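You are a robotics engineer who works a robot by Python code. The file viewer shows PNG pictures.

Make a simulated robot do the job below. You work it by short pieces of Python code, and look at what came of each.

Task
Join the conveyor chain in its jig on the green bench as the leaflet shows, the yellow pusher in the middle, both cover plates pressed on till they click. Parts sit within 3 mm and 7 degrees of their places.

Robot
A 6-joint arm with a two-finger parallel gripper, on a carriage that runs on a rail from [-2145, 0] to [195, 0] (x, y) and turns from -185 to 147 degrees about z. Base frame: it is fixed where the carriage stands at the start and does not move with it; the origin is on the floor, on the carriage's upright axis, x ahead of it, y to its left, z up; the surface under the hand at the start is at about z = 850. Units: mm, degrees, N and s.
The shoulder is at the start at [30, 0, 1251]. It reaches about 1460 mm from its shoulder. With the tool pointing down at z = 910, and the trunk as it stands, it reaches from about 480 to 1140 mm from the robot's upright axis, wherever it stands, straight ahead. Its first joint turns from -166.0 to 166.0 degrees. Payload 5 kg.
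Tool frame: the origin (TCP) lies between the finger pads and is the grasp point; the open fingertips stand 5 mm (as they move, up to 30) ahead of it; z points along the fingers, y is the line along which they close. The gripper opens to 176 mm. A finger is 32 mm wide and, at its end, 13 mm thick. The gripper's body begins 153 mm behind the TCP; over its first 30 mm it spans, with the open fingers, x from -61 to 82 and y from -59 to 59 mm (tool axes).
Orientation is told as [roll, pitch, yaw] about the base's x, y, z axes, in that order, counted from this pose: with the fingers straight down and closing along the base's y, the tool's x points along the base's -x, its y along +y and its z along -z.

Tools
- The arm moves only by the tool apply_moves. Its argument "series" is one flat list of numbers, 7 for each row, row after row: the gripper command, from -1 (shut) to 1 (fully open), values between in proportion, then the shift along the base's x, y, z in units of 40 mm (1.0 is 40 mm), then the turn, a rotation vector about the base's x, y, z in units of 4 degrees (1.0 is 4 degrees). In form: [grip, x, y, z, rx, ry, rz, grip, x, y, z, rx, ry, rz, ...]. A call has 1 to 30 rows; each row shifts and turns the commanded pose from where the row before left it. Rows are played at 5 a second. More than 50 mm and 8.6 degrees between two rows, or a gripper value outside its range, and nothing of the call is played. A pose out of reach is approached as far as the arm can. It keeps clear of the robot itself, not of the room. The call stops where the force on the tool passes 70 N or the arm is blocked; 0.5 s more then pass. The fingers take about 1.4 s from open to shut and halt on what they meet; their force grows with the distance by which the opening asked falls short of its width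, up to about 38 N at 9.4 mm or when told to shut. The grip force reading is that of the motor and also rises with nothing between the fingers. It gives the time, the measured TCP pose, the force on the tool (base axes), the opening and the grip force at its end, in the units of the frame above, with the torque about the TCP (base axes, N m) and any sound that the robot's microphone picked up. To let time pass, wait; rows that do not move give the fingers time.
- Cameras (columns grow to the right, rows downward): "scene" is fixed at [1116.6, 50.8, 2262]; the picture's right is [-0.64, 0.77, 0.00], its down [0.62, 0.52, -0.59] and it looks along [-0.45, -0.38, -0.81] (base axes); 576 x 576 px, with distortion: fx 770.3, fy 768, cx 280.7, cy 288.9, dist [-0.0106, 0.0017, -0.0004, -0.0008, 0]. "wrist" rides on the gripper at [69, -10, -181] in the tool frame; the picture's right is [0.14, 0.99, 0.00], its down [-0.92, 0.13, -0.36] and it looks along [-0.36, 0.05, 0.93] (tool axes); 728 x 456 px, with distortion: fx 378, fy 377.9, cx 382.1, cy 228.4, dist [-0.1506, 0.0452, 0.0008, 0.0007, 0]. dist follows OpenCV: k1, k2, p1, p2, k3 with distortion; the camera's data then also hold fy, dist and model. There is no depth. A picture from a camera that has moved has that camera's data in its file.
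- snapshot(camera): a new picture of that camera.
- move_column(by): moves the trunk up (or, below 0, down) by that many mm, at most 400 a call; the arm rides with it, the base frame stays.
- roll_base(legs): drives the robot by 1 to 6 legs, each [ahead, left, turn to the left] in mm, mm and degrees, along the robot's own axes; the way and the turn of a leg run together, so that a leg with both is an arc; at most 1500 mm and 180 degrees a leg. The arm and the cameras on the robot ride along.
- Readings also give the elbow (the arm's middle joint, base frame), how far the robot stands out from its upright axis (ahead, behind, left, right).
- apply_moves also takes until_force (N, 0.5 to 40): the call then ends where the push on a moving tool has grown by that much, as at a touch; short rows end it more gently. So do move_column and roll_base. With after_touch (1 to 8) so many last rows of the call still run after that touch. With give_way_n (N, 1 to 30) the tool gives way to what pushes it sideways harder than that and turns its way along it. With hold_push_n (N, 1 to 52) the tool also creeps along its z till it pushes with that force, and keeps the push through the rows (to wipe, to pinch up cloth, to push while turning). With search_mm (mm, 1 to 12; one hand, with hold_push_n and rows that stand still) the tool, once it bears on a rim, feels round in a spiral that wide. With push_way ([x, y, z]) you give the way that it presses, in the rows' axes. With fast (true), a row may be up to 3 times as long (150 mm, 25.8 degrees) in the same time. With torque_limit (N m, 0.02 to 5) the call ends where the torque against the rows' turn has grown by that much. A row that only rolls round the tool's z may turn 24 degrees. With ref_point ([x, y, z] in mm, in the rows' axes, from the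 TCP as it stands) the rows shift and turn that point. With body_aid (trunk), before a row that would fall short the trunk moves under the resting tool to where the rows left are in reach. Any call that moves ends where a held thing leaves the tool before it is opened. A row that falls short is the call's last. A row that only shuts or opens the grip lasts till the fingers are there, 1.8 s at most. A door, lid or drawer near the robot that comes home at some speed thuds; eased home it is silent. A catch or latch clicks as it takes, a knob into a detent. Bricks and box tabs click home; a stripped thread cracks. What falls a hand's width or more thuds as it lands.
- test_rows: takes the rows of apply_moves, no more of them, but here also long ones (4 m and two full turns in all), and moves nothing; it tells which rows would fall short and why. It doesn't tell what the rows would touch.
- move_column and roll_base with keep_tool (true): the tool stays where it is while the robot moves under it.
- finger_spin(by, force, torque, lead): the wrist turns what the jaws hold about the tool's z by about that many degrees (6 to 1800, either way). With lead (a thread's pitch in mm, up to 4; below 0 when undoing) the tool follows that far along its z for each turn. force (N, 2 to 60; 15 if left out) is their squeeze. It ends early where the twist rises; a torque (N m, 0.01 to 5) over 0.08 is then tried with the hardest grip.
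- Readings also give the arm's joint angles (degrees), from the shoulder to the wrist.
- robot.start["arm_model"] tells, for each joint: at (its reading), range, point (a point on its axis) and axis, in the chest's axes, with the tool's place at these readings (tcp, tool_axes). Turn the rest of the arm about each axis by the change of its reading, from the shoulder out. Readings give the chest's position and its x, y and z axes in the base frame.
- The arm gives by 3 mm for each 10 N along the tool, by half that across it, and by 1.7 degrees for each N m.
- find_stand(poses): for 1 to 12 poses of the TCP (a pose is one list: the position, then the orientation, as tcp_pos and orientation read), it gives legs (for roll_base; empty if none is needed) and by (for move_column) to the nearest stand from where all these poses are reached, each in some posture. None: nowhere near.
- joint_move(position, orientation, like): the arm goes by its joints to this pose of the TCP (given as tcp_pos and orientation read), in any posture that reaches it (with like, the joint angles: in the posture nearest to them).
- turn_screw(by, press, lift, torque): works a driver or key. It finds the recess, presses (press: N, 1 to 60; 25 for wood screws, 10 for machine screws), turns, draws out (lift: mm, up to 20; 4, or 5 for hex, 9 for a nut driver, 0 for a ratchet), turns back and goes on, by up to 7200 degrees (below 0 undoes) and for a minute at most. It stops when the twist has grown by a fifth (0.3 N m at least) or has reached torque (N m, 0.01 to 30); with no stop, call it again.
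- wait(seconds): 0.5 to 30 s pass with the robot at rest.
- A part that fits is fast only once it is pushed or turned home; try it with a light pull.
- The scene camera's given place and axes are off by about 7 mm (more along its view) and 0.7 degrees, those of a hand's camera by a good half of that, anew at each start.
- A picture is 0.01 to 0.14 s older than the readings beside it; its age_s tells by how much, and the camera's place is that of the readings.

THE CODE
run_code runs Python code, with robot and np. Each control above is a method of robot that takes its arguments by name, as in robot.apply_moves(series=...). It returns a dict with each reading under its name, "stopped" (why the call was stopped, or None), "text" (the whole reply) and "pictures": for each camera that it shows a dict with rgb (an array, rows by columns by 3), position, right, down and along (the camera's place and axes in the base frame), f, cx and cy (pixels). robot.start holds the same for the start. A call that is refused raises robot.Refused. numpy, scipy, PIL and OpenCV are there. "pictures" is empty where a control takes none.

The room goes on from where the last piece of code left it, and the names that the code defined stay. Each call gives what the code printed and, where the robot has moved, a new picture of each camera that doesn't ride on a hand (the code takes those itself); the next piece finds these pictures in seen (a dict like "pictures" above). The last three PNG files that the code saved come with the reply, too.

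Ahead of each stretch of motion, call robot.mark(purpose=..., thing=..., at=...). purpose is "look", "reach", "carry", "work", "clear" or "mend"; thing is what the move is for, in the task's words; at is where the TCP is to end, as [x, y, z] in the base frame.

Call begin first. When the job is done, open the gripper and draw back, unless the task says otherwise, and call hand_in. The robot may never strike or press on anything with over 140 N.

Request:
begin()

```text
The code runs in /workdir/runs/start0.
clock: 0.0
tcp_pos: [34.5, -655.7, 1156.3]
orientation: [0.0, 0.1, 0.0]
ft_force: [-0.7, -0.2, 0.4]
moment: [-0.01, 0.04, 0.02]
opening: 176.0
finger_force: 0.0
joint angles: [89.6, 25.2, 0.0, 114.7, 0.0, 40.1, -89.5]
elbow: [29.6, -317.3, 1819.4]
trunk travel left (down, up): [-218.0, 132.0]
robot x, y, heading: [-1.3, -2.9, -0.1]
stands out: [425.0, 2375.0, 338.0, 775.0]
chest position: [-0.1, 0.6, 1252.9]
chest axes: [[1.0, 0.0, 0.0], [0.0, 1.0, 0.0], [0.0, 0.0, 1.0]]
at 0 s; pictures: scene
```

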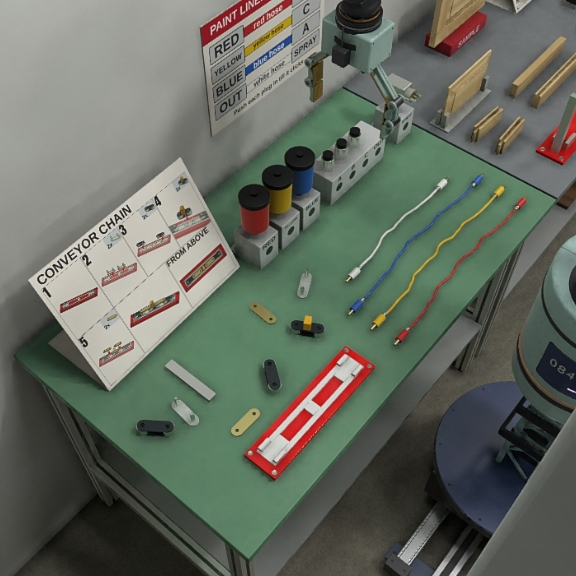

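```python
from PIL import Image
import cv2, json
s=robot.start
for k,v in s.items():
    if k!='pictures': print(k, v)
for c,p in s['pictures'].items():
    print(c,{k:(v if k!='rgb' else v.shape) for k,v in p.items()})
sc=s['pictures']['scene']
def crop(p,box,scale,name):
    im=Image.fromarray(p['rgb'] if isinstance(p,dict) else p).crop(box)
    im=im.resize((int(im.width*scale),int(im.height*scale)),Image.LANCZOS); im.save(name)
crop(sc,(20,150,250,400),4,'a.png')
crop(sc,(120,260,390,490),4,'b.png')
w=robot.snapshot(camera='wrist')
print(w['text'])
wp=w['pictures']['wrist']
print({k:v for k,v in wp.items() if k!='rgb'})
Image.fromarray(wp['rgb']).save('c.png')
```

```text
stopped None
text clock: 0.0
tcp_pos: [34.5, -655.7, 1156.3]
orientation: [0.0, 0.1, 0.0]
ft_force: [-0.7, -0.2, 0.4]
moment: [-0.01, 0.04, 0.02]
opening: 176.0
finger_force: 0.0
joint angles: [89.6, 25.2, 0.0, 114.7, 0.0, 40.1, -89.5]
elbow: [29.6, -317.3, 1819.4]
trunk travel left (down, up): [-218.0, 132.0]
robot x, y, heading: [-1.3, -2.9, -0.1]
stands out: [425.0, 2375.0, 338.0, 775.0]
chest position: [-0.1, 0.6, 1252.9]
chest axes: [[1.0, 0.0, 0.0], [0.0, 1.0, 0.0], [0.0, 0.0, 1.0]]
clock 0.0
tcp_pos [34.5, -655.7, 1156.3]
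orientation [0.0, 0.1, 0.0]
ft_force [-0.7, -0.2, 0.4]
moment [-0.01, 0.04, 0.02]
opening 176.0
finger_force 0.0
joint angles [89.6, 25.2, 0.0, 114.7, 0.0, 40.1, -89.5]
elbow [29.6, -317.3, 1819.4]
trunk travel left (down, up) [-218.0, 132.0]
robot x, y, heading [-1.3, -2.9, -0.1]
stands out [425.0, 2375.0, 338.0, 775.0]
chest position [-0.1, 0.6, 1252.9]
chest axes [[1.0, 0.0, 0.0], [0.0, 1.0, 0.0], [0.0, 0.0, 1.0]]
arm_model {'at': [89.56, 25.22, 0.0, 114.71, -0.03, 40.07, -89.53], 'range': [[-164.0, 164.0], [-84.0, 118.0], [0.0, 0.0], [2.0, 147.0], [-164.0, 164.0], [-115.0, 115.0], [-172.0, 172.0]], 'point': [[30.0, 0.0, -178.0], [30.0, 0.0, 0.0], [30.6, -83.1, 176.3], [32.4, -317.5, 568.5], [33.4, -448.8, 482.3], [35.0, -654.7, 237.5], [35.0, -654.7, 167.5]], 'axis': [[0.0, 0.0, -1.0], [1.0, 0.0076, 0.0], [0.0, 0.0, 0.0], [1.0, 0.0076, 0.0], [0.0049, -0.6437, -0.7653], [1.0, 0.0081, -0.0004], [-0.0004, 0.0001, -1.0]], 'slides': [False, False, False, False, False, False, False], 'tcp': [34.9, -654.7, -95.5], 'tool_axes': [[-1.0, 0.0001, 0.0004], [0.0001, 1.0, 0.0001], [-0.0004, 0.0001, -1.0]]}
scene {'position': array([1116.6,   50.8, 2262. ]), 'right': array([-0.6426,  0.7662,  0.    ]), 'down': array([ 0.6209,  0.5207, -0.5859]), 'along': array([-0.449 , -0.3765, -0.8104]), 'f': 770.3, 'cx': 280.7, 'cy': 288.9, 'fy': 768.0, 'dist': array([-0.0106,  0.0017, -0.0004, -0.0008,  0.    ]), 'model': 'radial', 'age_s': 0.057, 'rgb': (576, 576, 3)}
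wrist {'position': array([ -33.6, -664.1, 1336.8]), 'right': array([-1.379e-01,  9.904e-01, -5.000e-04]), 'down': array([0.9237, 0.1288, 0.3608]), 'along': array([ 0.3574,  0.0493, -0.9327]), 'f': 378.0, 'cx': 382.1, 'cy': 228.4, 'fy': 377.9, 'dist': array([-0.1506,  0.0452,  0.0008,  0.0007,  0.    ]), 'model': 'radial', 'age_s': 0.037, 'rgb': (456, 728, 3)}
taken
{'position': array([ -33.6, -664.1, 1336.8]), 'right': array([-1.379e-01,  9.904e-01, -5.000e-04]), 'down': array([0.9237, 0.1288, 0.3608]), 'along': array([ 0.3574,  0.0493, -0.9327]), 'f': 378.0, 'cx': 382.1, 'cy': 228.4, 'fy': 377.9, 'dist': array([-0.1506,  0.0452,  0.0008,  0.0007,  0.    ]), 'model': 'radial', 'age_s': 0.037}
at 0 s; pictures: a.png, b.png, c.png
```

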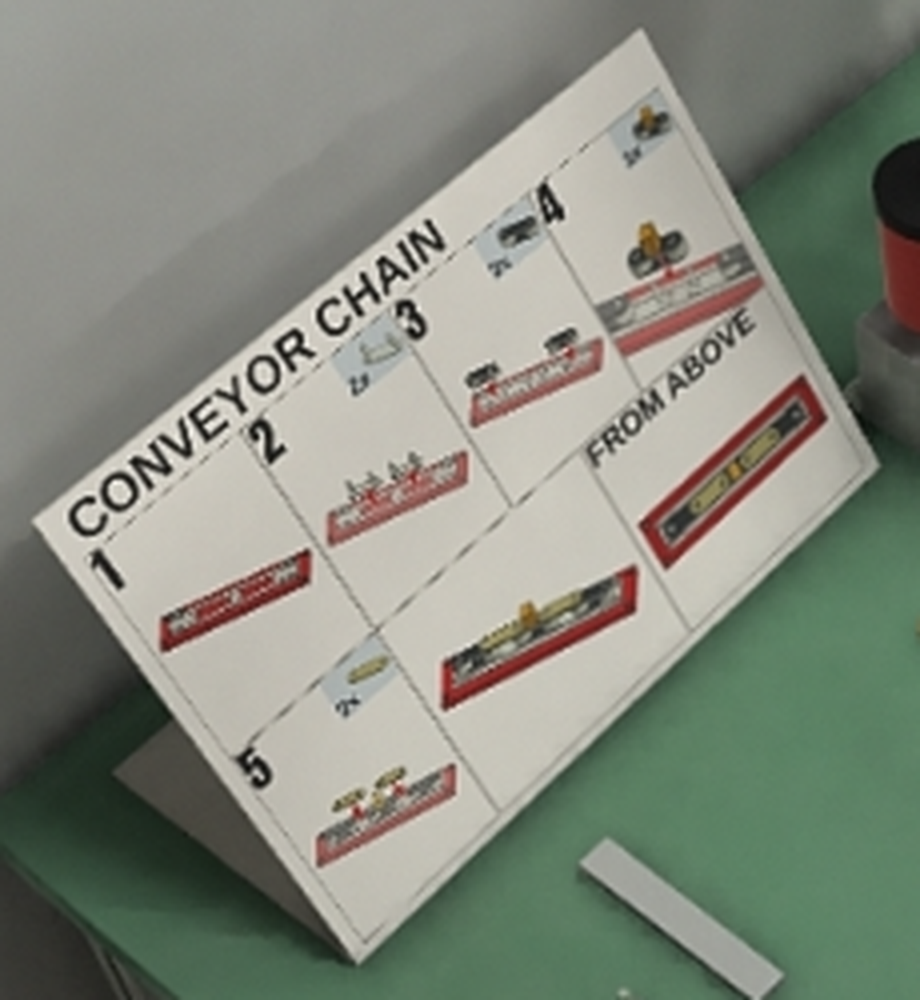

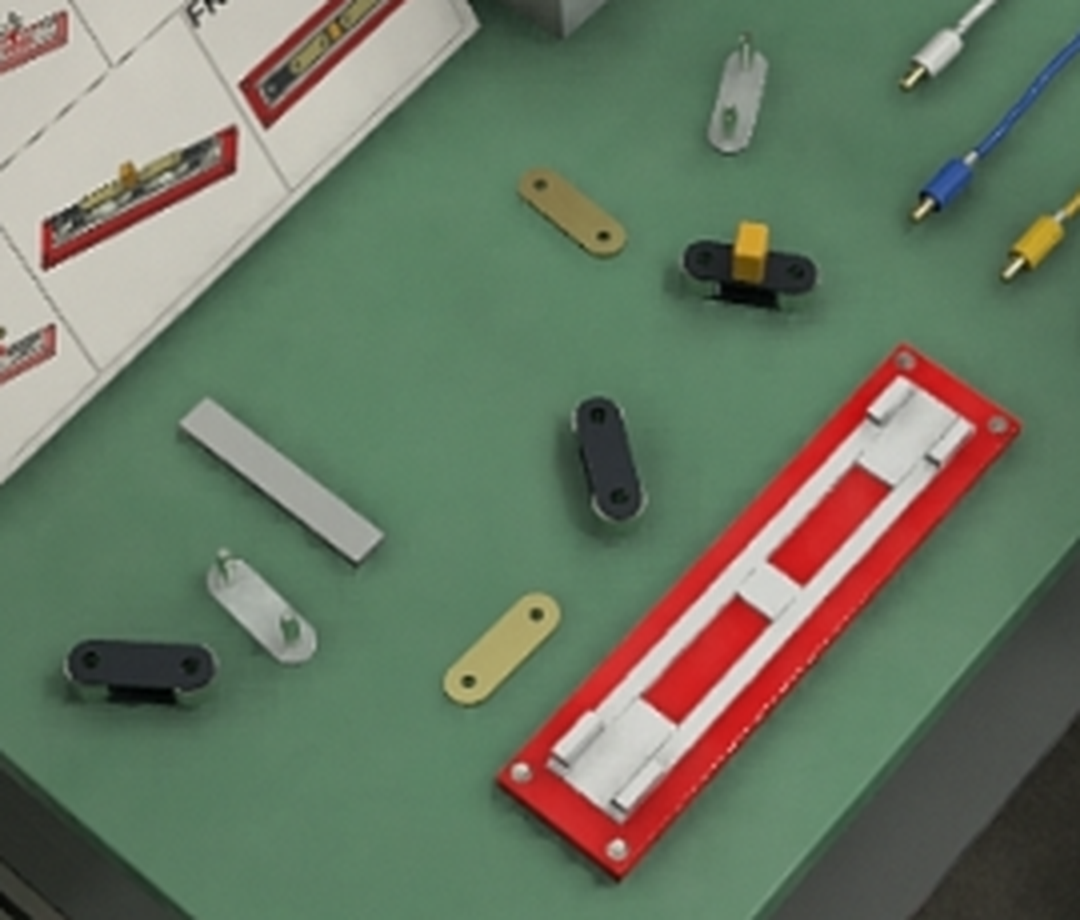

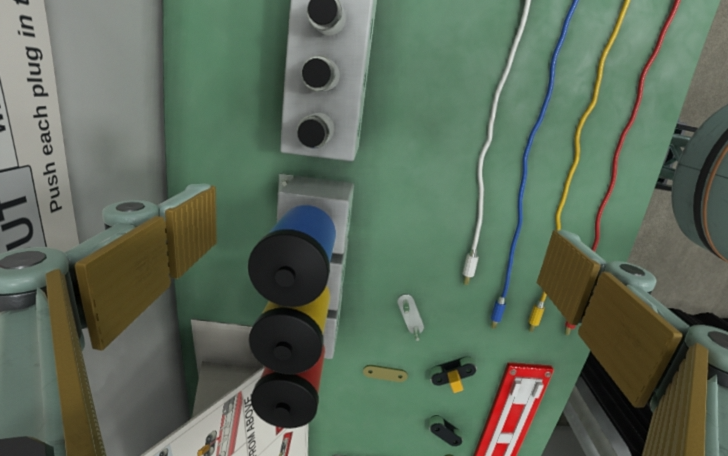

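```python
def K(p): return np.array([[p['f'],0,p['cx']],[0,p['fy'],p['cy']],[0,0,1.]])
def Rc(p):
    R=np.stack([p['right'],p['down'],p['along']],1)
    u,s_,vt=np.linalg.svd(R); return u@vt
def ray(p,uv):
    n=cv2.undistortPointsIter(np.array(uv,float).reshape(-1,1,2),K(p),np.array(p['dist'],float),None,None,(3,50,1e-9)).reshape(-1,2)
    d=np.c_[n,np.ones(len(n))]@Rc(p).T
    return d/np.linalg.norm(d,axis=1)[:,None]
def unp(p,uv,z):
    d=ray(p,uv); o=np.array(p['position'])
    t=(z-o[2])/d[:,2]
    return np.squeeze(o+d*t[:,None])
def proj(p,X):
    X=np.array(X,float).reshape(-1,3)
    Xc=(X-np.array(p['position']))@Rc(p)
    uv,_=cv2.projectPoints(Xc,np.zeros(3),np.zeros(3),K(p),np.array(p['dist'],float))
    return np.squeeze(uv)
def tri(obs):
    A=np.zeros((3,3));b=np.zeros(3)
    for p,uv in obs:
        d=ray(p,uv)[0];M=np.eye(3)-np.outer(d,d);A+=M;b+=M@np.array(p['position'])
    X=np.linalg.solve(A,b)
    return X,[proj(p,X)-np.array(uv) for p,uv in obs]
np.set_printoptions(precision=2,suppress=True,linewidth=150)
def B(x,y): return (120+x/4-0.5+0.125,260+y/4-0.5+0.125)
for n,uv,z in [('pinA',(735,100),853),('pinB',(262,612),853),('cov1a',(540,184),853),('cov1b',(603,236),853),('cov2a',(536,613),853),('cov2b',(468,681),853),
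 ('pusha',(705,258),868),('pushb',(796,271),868),('in1a',(598,414),868),('in1b',(619,496),868),('in2a',(91,660),868),('in2b',(191,665),868),
 ('j1',(905,360),858),('j2',(998,424),858),('j3',(617,849),858),('j4',(521,771),858),('bar1',(195,412),855),('bar2',(370,548),855)]:
    print(n,unp(sc,B(*uv),z))
for uv in [(108,390),(240,266),(15,355),(248,560),(555,203),(343,88)]: print(uv,unp(sc,uv,850))
print(tri([(sc,B(540,184)),(wp,(370,372))]))
print(tri([(sc,B(603,236)),(wp,(401,376))]))
crop(wp,(340,280,580,456),4,'a.png')
```

```text
pinA [ 293.78 -572.15  853.  ]
pinB [ 697.48 -552.86  853.  ]
cov1a [ 408.47 -618.66  853.  ]
cov1b [ 412.46 -569.28  853.  ]
cov2a [ 608.88 -446.37  853.  ]
cov2b [ 658.96 -447.58  853.  ]
pusha [ 395.43 -511.16  868.  ]
pushb [ 370.42 -468.26  868.  ]
in1a [ 506.78 -492.12  868.  ]
in1b [ 536.86 -452.27  868.  ]
in2a [ 775.36 -592.89  868.  ]
in2b [ 745.45 -553.03  868.  ]
j1 [ 372.19 -392.42  858.  ]
j2 [ 372.21 -331.22  858.  ]
j3 [ 680.32 -332.07  858.  ]
j4 [ 679.72 -393.94  858.  ]
bar1 [ 636.63 -660.67  855.  ]
bar2 [ 636.41 -535.03  855.  ]
(108, 390) [ 761.72 -712.39  850.  ]
(240, 266) [ 344.58 -719.41  850.  ]
(15, 355) [ 831.74 -926.84  850.  ]
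(248, 560) [ 836.08 -261.25  850.  ]
(555, 203) [-301.29 -255.14  850.  ]
(343, 88) [-309.42 -917.9   850.  ]
(array([ 407.54, -621.63,  850.38]), [array([-0.7, -0.3]), array([ 0.96, -0.35])])
(array([ 410.78, -570.69,  849.69]), [array([0.02, 0.01]), array([-0.03,  0.01])])
at 0 s; pictures: a.png
```

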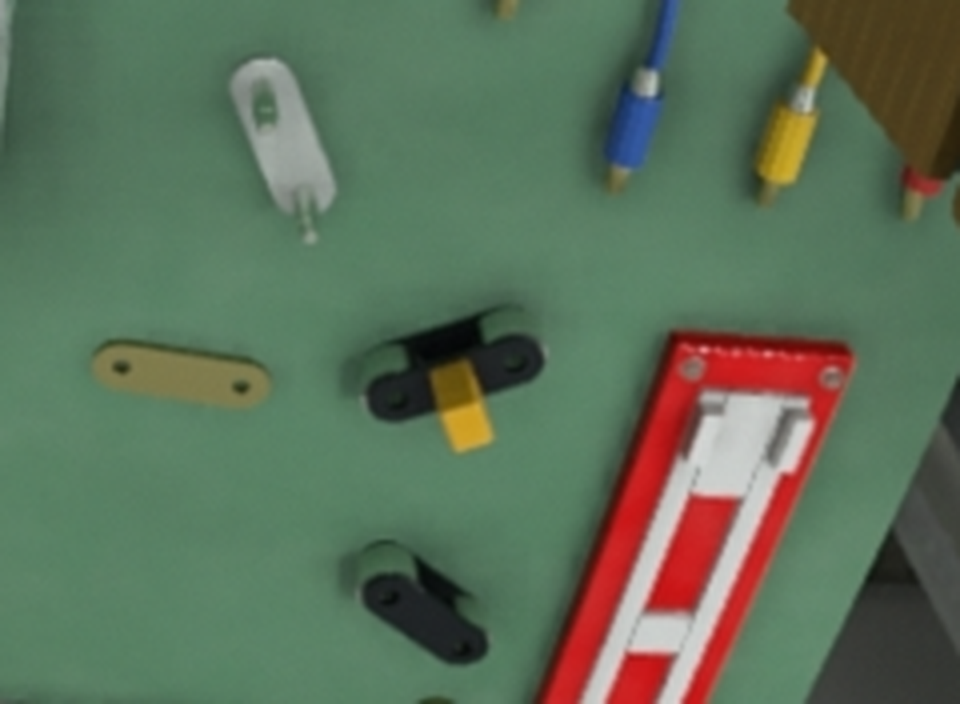

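```python
from scipy.spatial.transform import Rotation as Rot
def atx(p,uv,x):
    d=ray(p,uv)[0];o=np.array(p['position']);return o+d*(x-o[0])/d[0]
TL=atx(sc,(28,280),763);TR=atx(sc,(181,157),346);print(TL,TR)
print('pinB',unp(sc,B(222,580),853),unp(sc,B(292,640),853))
print('pinA',unp(sc,B(745,68),853),unp(sc,B(729,133),853))
print('pot',tri([(sc,(254,196)),(wp,(284,400))]))
print('pusher top',tri([(sc,B(753,236)),(wp,(340+468/4,280+428/4))]))
print('pusher hole',tri([(sc,B(705,258)),(wp,(340+396/4,280+398/4))]))
print('pin tip',tri([(sc,B(730,108)),(wp,(340+310/4,280+236/4))]))
R0=np.diag([-1.,1,-1])
def Rtool(o): return Rot.from_euler('xyz',o,degrees=True).as_matrix()@R0
Rt=Rtool(s['orientation'])
Rcam0=Rt.T@Rc(wp); tcam0=Rt.T@(wp['position']-np.array(s['tcp_pos']))
print(Rcam0,tcam0)
def fake(pos,o):
    R=Rtool(o);p=dict(wp);Rw=R@Rcam0
    p.update(position=np.array(pos)+R@tcam0,right=Rw[:,0],down=Rw[:,1],along=Rw[:,2]);return p
L=[TL,TR,(345,-719,850),(762,-712,850)]
for pos,y in [((450,-590,1140),-60),((520,-580,1120),-75),((540,-590,1100),-80),((560,-590,1080),-85)]:
    print(pos,y,proj(fake(pos,(0,0,y)),L+[(372,-362,858),(680,-362,858)]).round(0).tolist())
```

```text
[ 763.   -863.2  1103.42] [ 346.   -870.92 1104.35]
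pinB [ 697.56 -581.07  853.  ] [ 699.02 -530.41  853.  ]
pinA [ 272.46 -582.07  853.  ] [ 313.87 -560.23  853.  ]
pot (array([ 287.6 , -722.46, 1040.64]), [array([-1.18, -0.84]), array([ 2.8 , -0.99])])
pusher top (array([ 381.78, -489.36,  894.68]), [array([0.17, 0.04]), array([-0.23,  0.08])])
pusher hole (array([ 394.83, -511.43,  866.96]), [array([0.07, 0.02]), array([-0.09,  0.03])])
pin tip (array([ 312.48, -561.95,  874.24]), [array([-0.25, -0.07]), array([ 0.36, -0.13])])
[[ 0.14 -0.92 -0.36]
 [ 0.99  0.13  0.05]
 [ 0.   -0.36  0.93]] [  68.41   -8.4  -180.38]
(450, -590, 1140) -60 [[453.0, 559.0], [78.0, 387.0], [256.0, 173.0], [493.0, 334.0], [454.0, -62.0], [636.0, 119.0]]
(520, -580, 1120) -75 [[495.0, 554.0], [57.0, 441.0], [213.0, 195.0], [503.0, 301.0], [331.0, -102.0], [590.0, 27.0]]
(540, -590, 1100) -80 [[521.0, 562.0], [42.0, 471.0], [199.0, 201.0], [512.0, 289.0], [288.0, -123.0], [578.0, -13.0]]
(560, -590, 1080) -85 [[542.0, 578.0], [25.0, 515.0], [183.0, 218.0], [516.0, 283.0], [238.0, -128.0], [555.0, -44.0]]
at 0 s; pictures: none, as the robot has not moved
```

```python
class St: pass
S=St(); S.r=s; S.g=1.0; S.pos=np.array(s['tcp_pos'],float); S.R=Rtool(s['orientation'])
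PICS=[]
def G(w): return float(np.clip(w/88.-1,-1,1))
def show(r):
    print('pos',r['tcp_pos'],'ori',r['orientation'],'F',r['ft_force'],'M',r['moment'],'open',r['opening'],'gf',r['finger_force'],'stop',r['stopped'],'t',r['clock'])
    known=('clock','tcp_pos','orientation','ft_force','moment','opening','finger_force','joint angles','elbow','trunk travel','robot x','stands out','chest')
    for l in r['text'].split('\n'):
        if not l.startswith(known): print('   >',l)
def sync(r=None):
    r=r or S.r
    S.pos=np.array(r['tcp_pos'],float); S.R=Rtool(r['orientation'])
def plan(pts,ori=None,w=None,v=42.,wv=7.,rspan=(0,1),gspan=(0,1),nmin=2):
    # smooth path from the commanded pose through the corner points pts (corners rounded)
    P=np.array([S.pos]+[np.array(p,float) for p in pts])
    for _ in range(4):
        if len(P)>2:
            Q=[P[0]]
            for i in range(len(P)-1):
                if i>0: Q.append(.75*P[i]+.25*P[i+1])
                if i<len(P)-2: Q.append(.25*P[i]+.75*P[i+1])
            Q.append(P[-1]);P=np.array(Q)
    d=np.r_[0,np.cumsum(np.linalg.norm(np.diff(P,axis=0),axis=1))]
    R1=S.R if ori is None else Rtool(ori)
    rv=Rot.from_matrix(R1@S.R.T).as_rotvec(degrees=True)
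    g1=S.g if w is None else G(w)
    for n in range(nmin,200):
        t=(np.arange(n)+.5)/n; vel=np.minimum(1,np.minimum(t,1-t)/.25); u=np.r_[0,np.cumsum(vel)];u/=u[-1]
        X=np.stack([np.interp(u*d[-1],d,P[:,k]) for k in range(3)],1)
        ur=np.clip((u-rspan[0])/(rspan[1]-rspan[0]),0,1)
        dX=np.diff(X,axis=0);dR=np.diff(ur)[:,None]*rv
        if np.linalg.norm(dX,axis=1).max()<=v and np.linalg.norm(dR,axis=1).max()<=wv: break
    ug=np.clip((np.arange(1,n+1)/n-gspan[0])/(gspan[1]-gspan[0]),0,1)
    rows=np.c_[S.g+(g1-S.g)*ug,dX/40,dR/4]
    return rows,P[-1],R1,g1
def go(pts,ori=None,w=None,hold=0,opts={},**kw):
    if np.ndim(pts)==1: pts=[pts]
    rows,p1,R1,g1=plan(pts,ori,w,**kw)
    if hold: rows=np.r_[rows,np.tile([g1,0,0,0,0,0,0],(hold,1))]
    assert len(rows)<=30,len(rows)
    r=robot.apply_moves(series=[float(x) for x in rows.ravel()],**opts)
    S.r=r;S.g=g1
    if r['stopped']: sync(r)
    else: S.pos=p1;S.R=R1
    print(len(rows),'rows; aim',p1);show(r);return r
def snap(name=None,scale=1.5,n=4):
    ps=[robot.snapshot(camera='wrist')['pictures']['wrist'] for i in range(n)]
    p=dict(ps[-1]);p['rgb']=np.mean([q['rgb'].astype(float) for q in ps],0).round().astype(np.uint8)
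    p['tcp']=np.array(S.r['tcp_pos']);p['ori']=np.array(S.r['orientation']);p['opening']=S.r['opening']
    PICS.append(p)
    if name: crop(p,(0,0,728,456),scale,name)
    print('pic',len(PICS)-1)
    return p
p0=snap()
robot.mark(purpose='reach',thing='first pin plate of the chain',at=[698,-556,881])
r=go([530,-600,1145],(0,0,-84))
print(r['text'], r['pictures'].keys())
p1=snap('a.png',2)
```

```text
pic 0
17 rows; aim [ 530. -600. 1145.]
pos [530.5, -598.8, 1144.6] ori [-0.1, -0.2, -83.9] F [0.2, -0.8, -0.1] M [0.0, -0.01, 0.02] open 176.0 gf 0.0 stop None t 3.9
   > joints allow a turn about the tool's z of: [130.0, -200.0]
clock: 3.9
tcp_pos: [530.5, -598.8, 1144.6]
orientation: [-0.1, -0.2, -83.9]
ft_force: [0.2, -0.8, -0.1]
moment: [0.0, -0.01, 0.02]
opening: 176.0
finger_force: 0.0
joint angles: [50.0, 34.3, 0.0, 98.2, -0.3, 47.4, 34.1]
elbow: [289.9, -308.7, 1763.5]
joints allow a turn about the tool's z of: [130.0, -200.0]
trunk travel left (down, up): [-218.0, 132.0]
robot x, y, heading: [-1.3, -2.9, -0.1]
stands out: [651.0, 2375.0, 338.0, 670.0]
chest position: [0.0, 0.5, 1252.9]
chest axes: [[1.0, 0.0, -0.0001], [0.0, 1.0, 0.0001], [0.0001, -0.0001, 1.0]] dict_keys([])
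pic 1
at 4 s; pictures: scene, a.png
```

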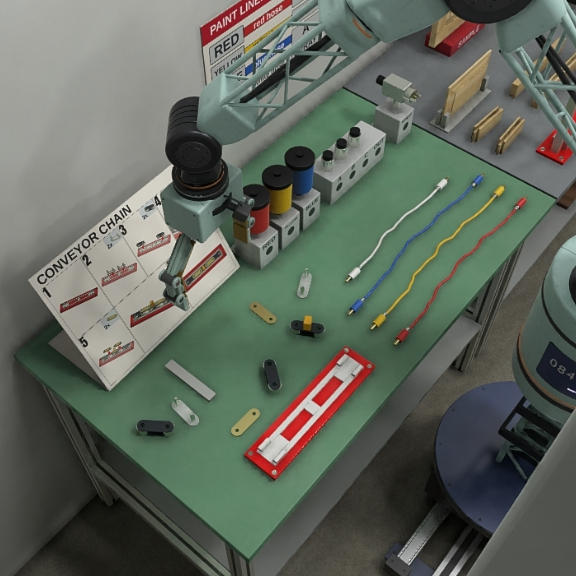

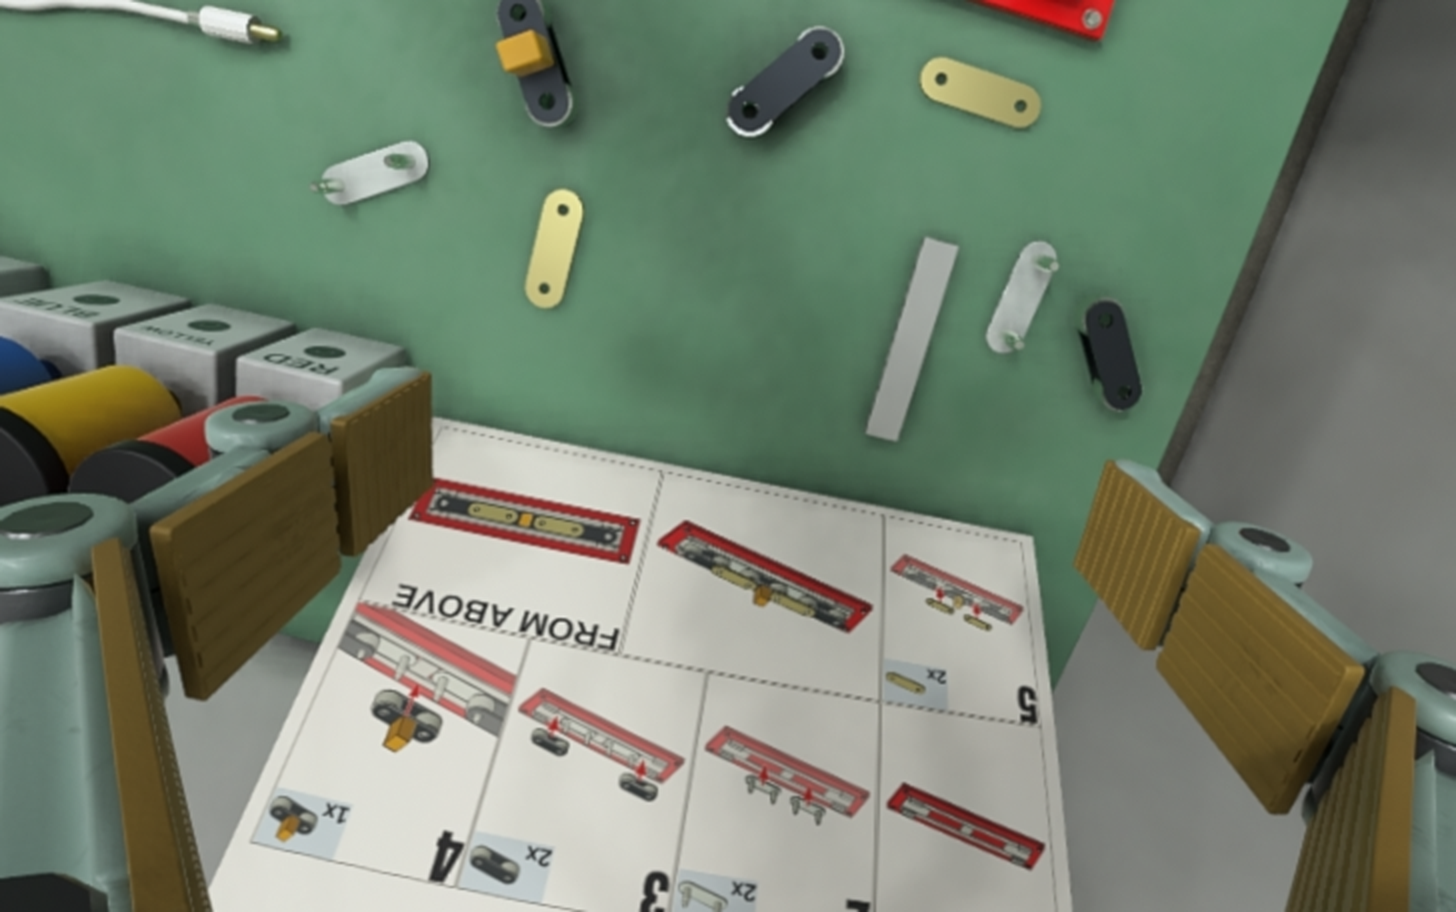

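```python
def warp(p,O,U,V,nu,nv):
    uu,vv=np.meshgrid(np.arange(nu),np.arange(nv))
    X=np.array(O)+uu[...,None]*np.array(U)+vv[...,None]*np.array(V)
    m=fproj(p,X.reshape(-1,3)).reshape(nv,nu,2).astype(np.float32)
    return cv2.remap(p['rgb'],m[...,0],m[...,1],cv2.INTER_LANCZOS4)
def dproj(p,Xc):
    x=Xc[:,0]/Xc[:,2];y=Xc[:,1]/Xc[:,2];k1,k2,a,b,k3=p['dist'];r2=x*x+y*y;f=1+k1*r2+k2*r2*r2
    return np.c_[p['f']*(x*f+2*a*x*y+b*(r2+2*x*x))+p['cx'],p['fy']*(y*f+a*(r2+2*y*y)+2*b*x*y)+p['cy']]
def fproj(p,X):
    return dproj(p,(np.array(X,float).reshape(-1,3)-np.array(p['position']))@Rc(p))
BL=np.array([762,-712,850.])
im=warp(p1,TL+[10,0,0],(TR-TL)/1400,(BL-TL)/1000,1460,1030);Image.fromarray(im).save('a.png')
def ortho(p,x0,x1,y0,y1,z,k,name=None,grid=10):
    im=warp(p,(x0,y1,z),(1/k,0,0),(0,-1/k,0),int((x1-x0)*k),int((y1-y0)*k))
    if grid:
        for x in np.arange(np.ceil(x0/grid)*grid,x1,grid):
            cv2.putText(im,'%d'%x,(int((x-x0)*k)-12,12),0,.4,(255,255,0),1)
            for y in np.arange(np.ceil(y0/grid)*grid,y1,grid):
                cv2.circle(im,(int(round((x-x0)*k)),int(round((y1-y)*k))),1,(0,0,255),-1)
        for y in np.arange(np.ceil(y0/grid)*grid,y1,grid): cv2.putText(im,'%d'%y,(0,int((y1-y)*k)+4),0,.4,(255,255,0),1)
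    if name: Image.fromarray(im).save(name)
    return im
ortho(p1,240,820,-680,-380,853,2.5,'b.png',20);
```

```text
at 4 s; pictures: a.png, b.png
```

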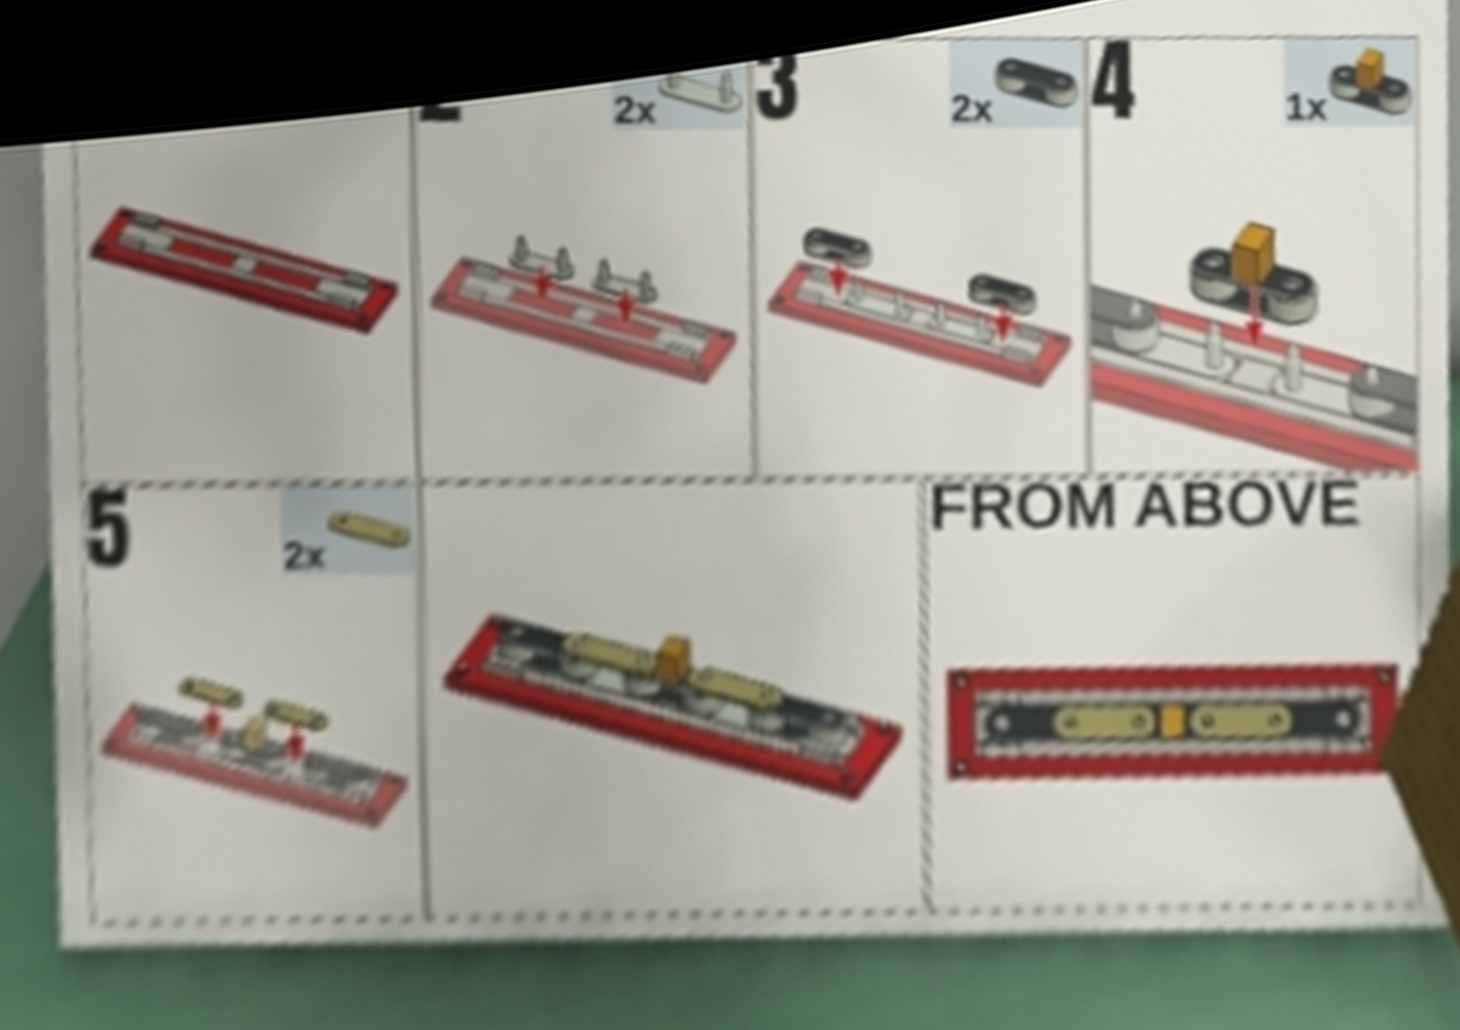

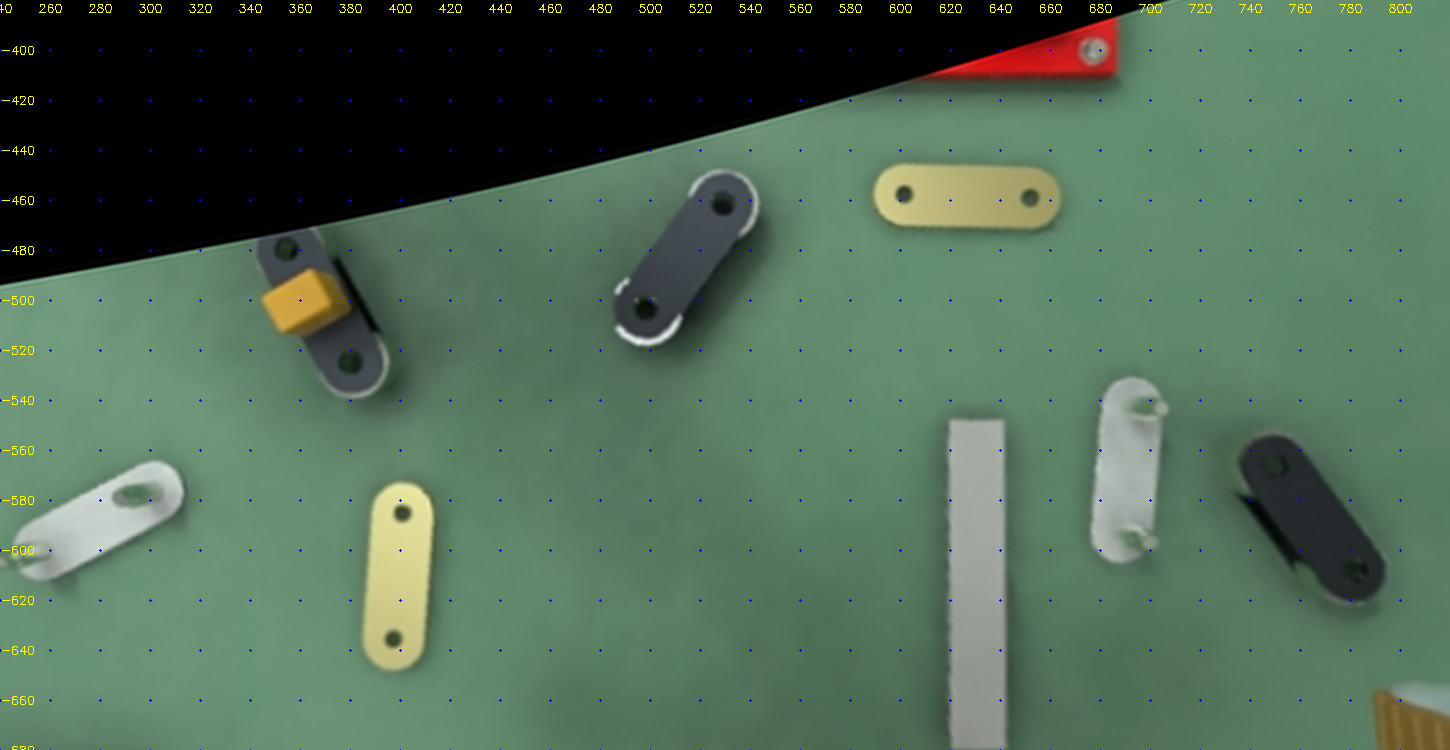

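```python
for p in PICS:
    Rt=Rtool(p['ori']);print(Rt.T@(p['position']-p['tcp']),Rot.from_matrix(Rt.T@Rc(p)@Rcam0.T).as_rotvec(degrees=True))
SC=[robot.snapshot(camera='scene')['pictures']['scene'] for i in range(6)]
sc1=dict(SC[0]);sc1['rgb']=np.mean([q['rgb'].astype(float) for q in SC],0).round().astype(np.uint8)
r=go([[680,-564,1030],[693,-562,935]],(0,0,-94),w=42,gspan=(0,.85))
p2=snap('a.png',2)
p=p2;Rt=Rtool(p['ori']);print(Rt.T@(p['position']-p['tcp']),Rot.from_matrix(Rt.T@Rc(p)@Rcam0.T).as_rotvec(degrees=True))
```

```text
[  68.41   -8.4  -180.38] [0. 0. 0.]
[  66.95   -7.78 -180.52] [-0.03 -0.03 -0.03]
9 rows; aim [ 693. -562.  935.]
pos [694.5, -560.9, 934.3] ori [-0.2, 0.1, -94.1] F [0.2, -0.7, 0.7] M [-0.01, -0.01, 0.02] open 41.6 gf 0.0 stop None t 6.1
   > joints allow a turn about the tool's z of: [110.0, -220.0]
pic 2
[  68.53   -9.83 -180.05] [-0.08 -0.04 -0.05]
at 6 s; pictures: scene, a.png
```

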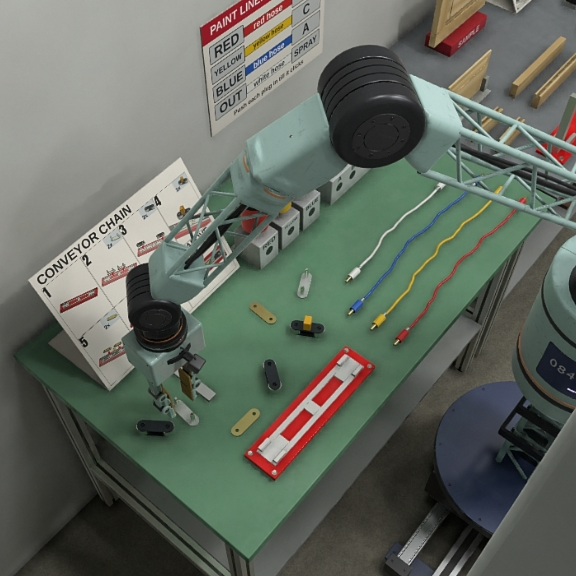

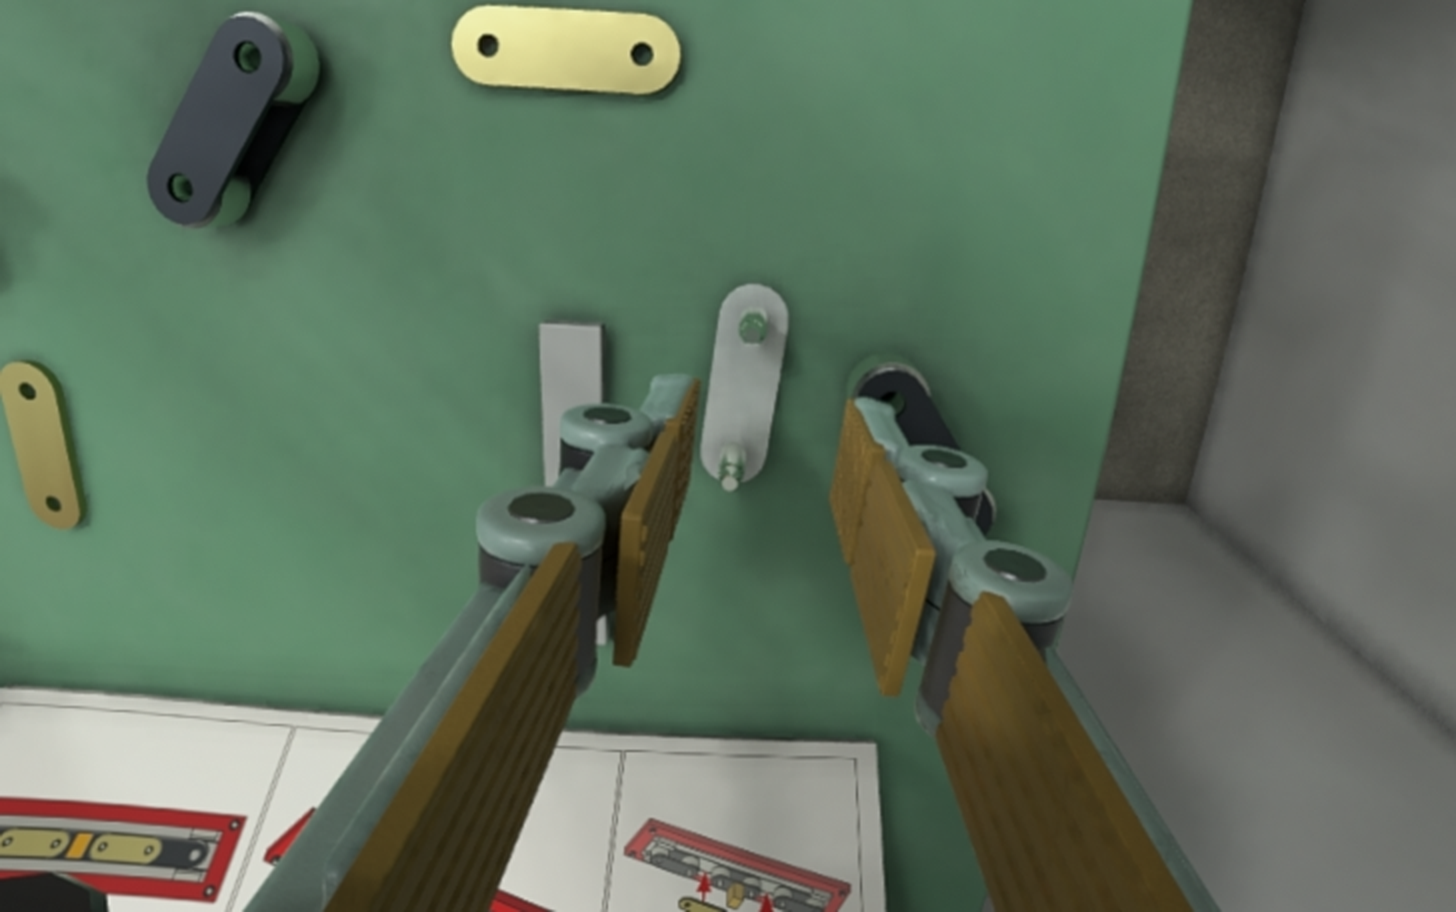

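```python
print(p2['position'],p2['along'])
for i in range(4):
    w=robot.snapshot(camera='wrist');q=w['pictures']['wrist'];print(list(w.keys()),q['position'],q['along'],q['age_s'],np.abs(q['rgb'].astype(float)-p2['rgb']).mean())
r=robot.wait(seconds=0.5);show(r);print(r['joint angles'],S.r['joint angles'],r['chest position']);S.r=r
AM=s['arm_model']
def fk(r):
    q=np.array(r['joint angles'])-np.array(AM['at']);p=np.array(AM['tcp']);R=np.array(AM['tool_axes']).T
    for i in range(6,-1,-1):
        a=np.array(AM['axis'][i]);
        if np.linalg.norm(a)<.5: continue
        M=Rot.from_rotvec(a/np.linalg.norm(a)*q[i],degrees=True).as_matrix();o=np.array(AM['point'][i])
        p=o+M@(p-o);R=M@R
    return p+np.array(r['chest position']),Rot.from_matrix(R@R0).as_euler('xyz',degrees=True)
print(fk(r))
p3=snap();p=p3;Rt=Rtool(p['ori']);print(Rt.T@(p['position']-p['tcp']),Rot.from_matrix(Rt.T@Rc(p)@Rcam0.T).as_rotvec(degrees=True))
g=lambda p:cv2.cvtColor(p['rgb'],cv2.COLOR_RGB2GRAY).astype(np.float32)
print(cv2.phaseCorrelate(g(p2)[:180,:600],g(p3)[:180,:600]))
crop(p3,(290,130,490,360),5,'a.png')
```

```text
[ 690.2 -492.2 1114.5] [ 0.02 -0.36 -0.93]
['stopped', 'text', 'taken', 'pictures'] [ 690.2 -492.2 1114.5] [ 0.02 -0.36 -0.93] 0.046 0.9620696372341109
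['stopped', 'text', 'taken', 'pictures'] [ 690.2 -492.2 1114.5] [ 0.02 -0.36 -0.93] 0.046 1.25905107319581
['stopped', 'text', 'taken', 'pictures'] [ 690.2 -492.2 1114.5] [ 0.02 -0.36 -0.93] 0.046 3.233826754385965
['stopped', 'text', 'taken', 'pictures'] [ 690.2 -492.2 1114.5] [ 0.02 -0.36 -0.93] 0.046 1.773073509093246
pos [694.5, -560.8, 934.2] ori [-0.1, 0.0, -94.0] F [-0.5, 0.3, 0.1] M [-0.03, -0.03, -0.02] open 41.6 gf 0.0 stop None t 6.6
   > mean force: [0.18, -0.37, 0.03]
[40.2, 52.7, 0.0, 89.3, 0.0, 38.0, 53.9] [40.2, 52.7, 0.0, 89.1, -0.1, 38.4, 54.0] [-0.1, 0.6, 1252.9]
(array([ 693.6 , -560.35,  934.78]), array([ -0.01,   0.  , -94.1 ]))
pic 3
[  69.36  -10.48 -179.68] [-0.23 -0.    0.06]
((-1.0139688286106434, -0.35151019912882475), 0.9813204708099366)
at 7 s; pictures: scene, a.png
```

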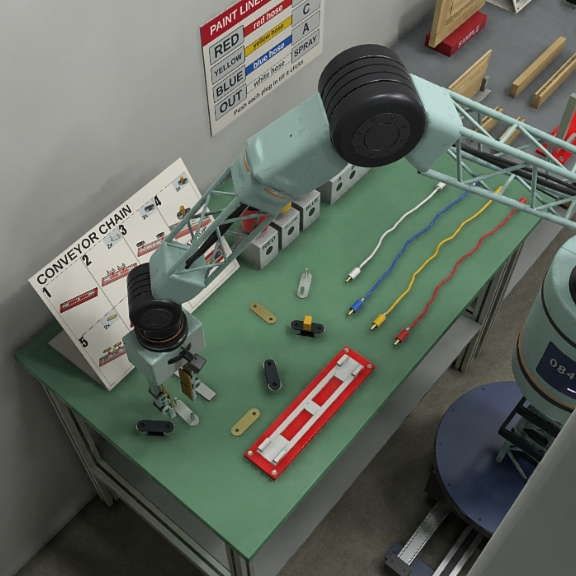

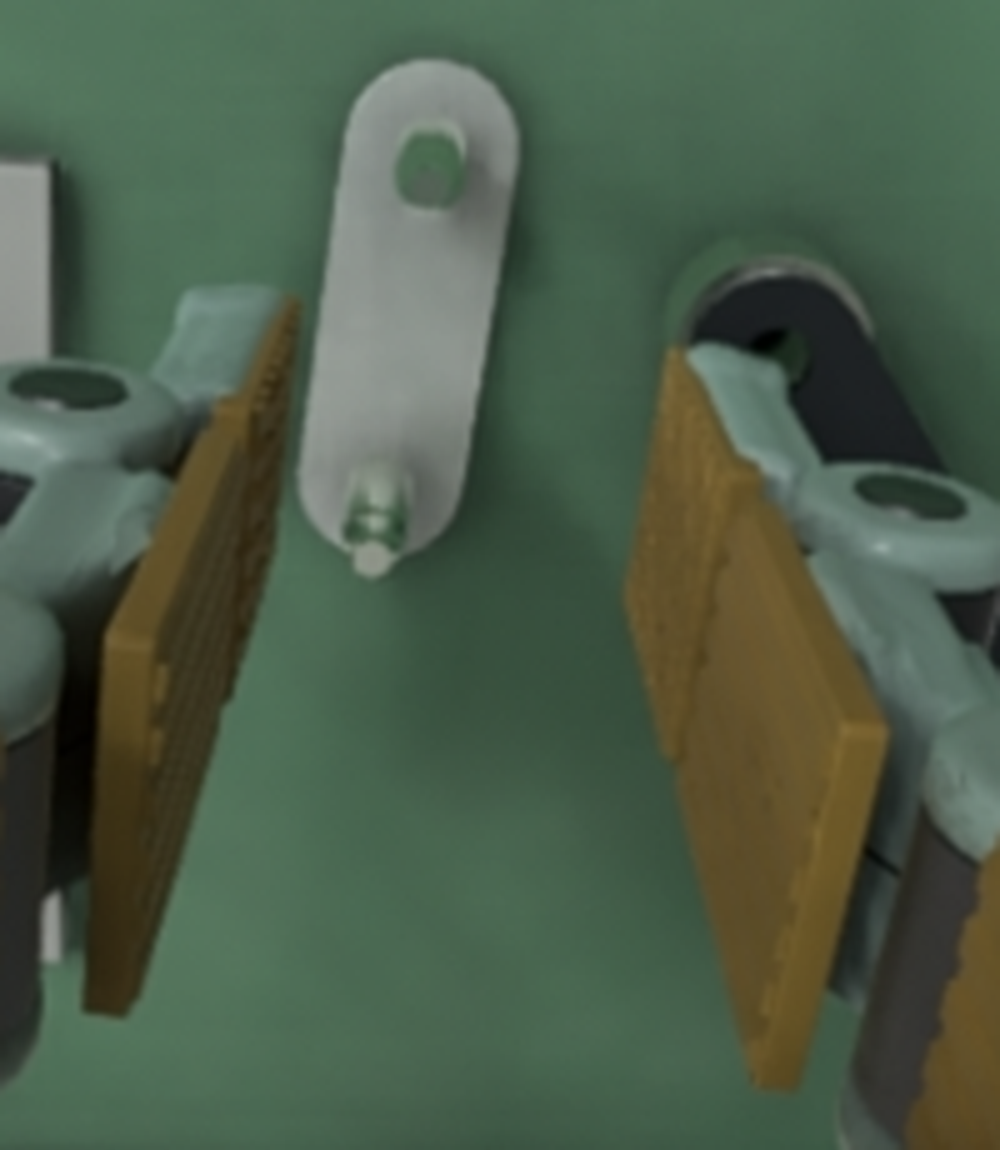

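```python
def zoom(p,box,k,name,marks=None,gain=1.0,step=10):
    x0,y0,x1,y1=box
    uu,vv=np.meshgrid(x0+np.arange(int((x1-x0)*k))/k,y0+np.arange(int((y1-y0)*k))/k)
    im=cv2.remap(p['rgb'],uu.astype(np.float32),vv.astype(np.float32),cv2.INTER_LANCZOS4)
    im=np.clip(im*float(gain),0,255).astype(np.uint8)
    if marks is not None:
        for m in np.array(marks).reshape(-1,2):
            cv2.circle(im,(int(round((m[0]-x0)*k)),int(round((m[1]-y0)*k))),1 if len(np.array(marks).reshape(-1,2))>30 else 3,(255,0,255),-1)
    if name: Image.fromarray(im).save(name)
    return im
PICS.pop();p3=snap(n=10)
zoom(p3,(295,175,475,355),6,'a.png',gain=1.7)
zoom(p0,(60,175,230,355),6,'b.png',gain=1.5)
zoom(p0,(525,220,695,415),6,'c.png',gain=1.5);
```

```text
pic 3
at 7 s; pictures: a.png, b.png, c.png
```

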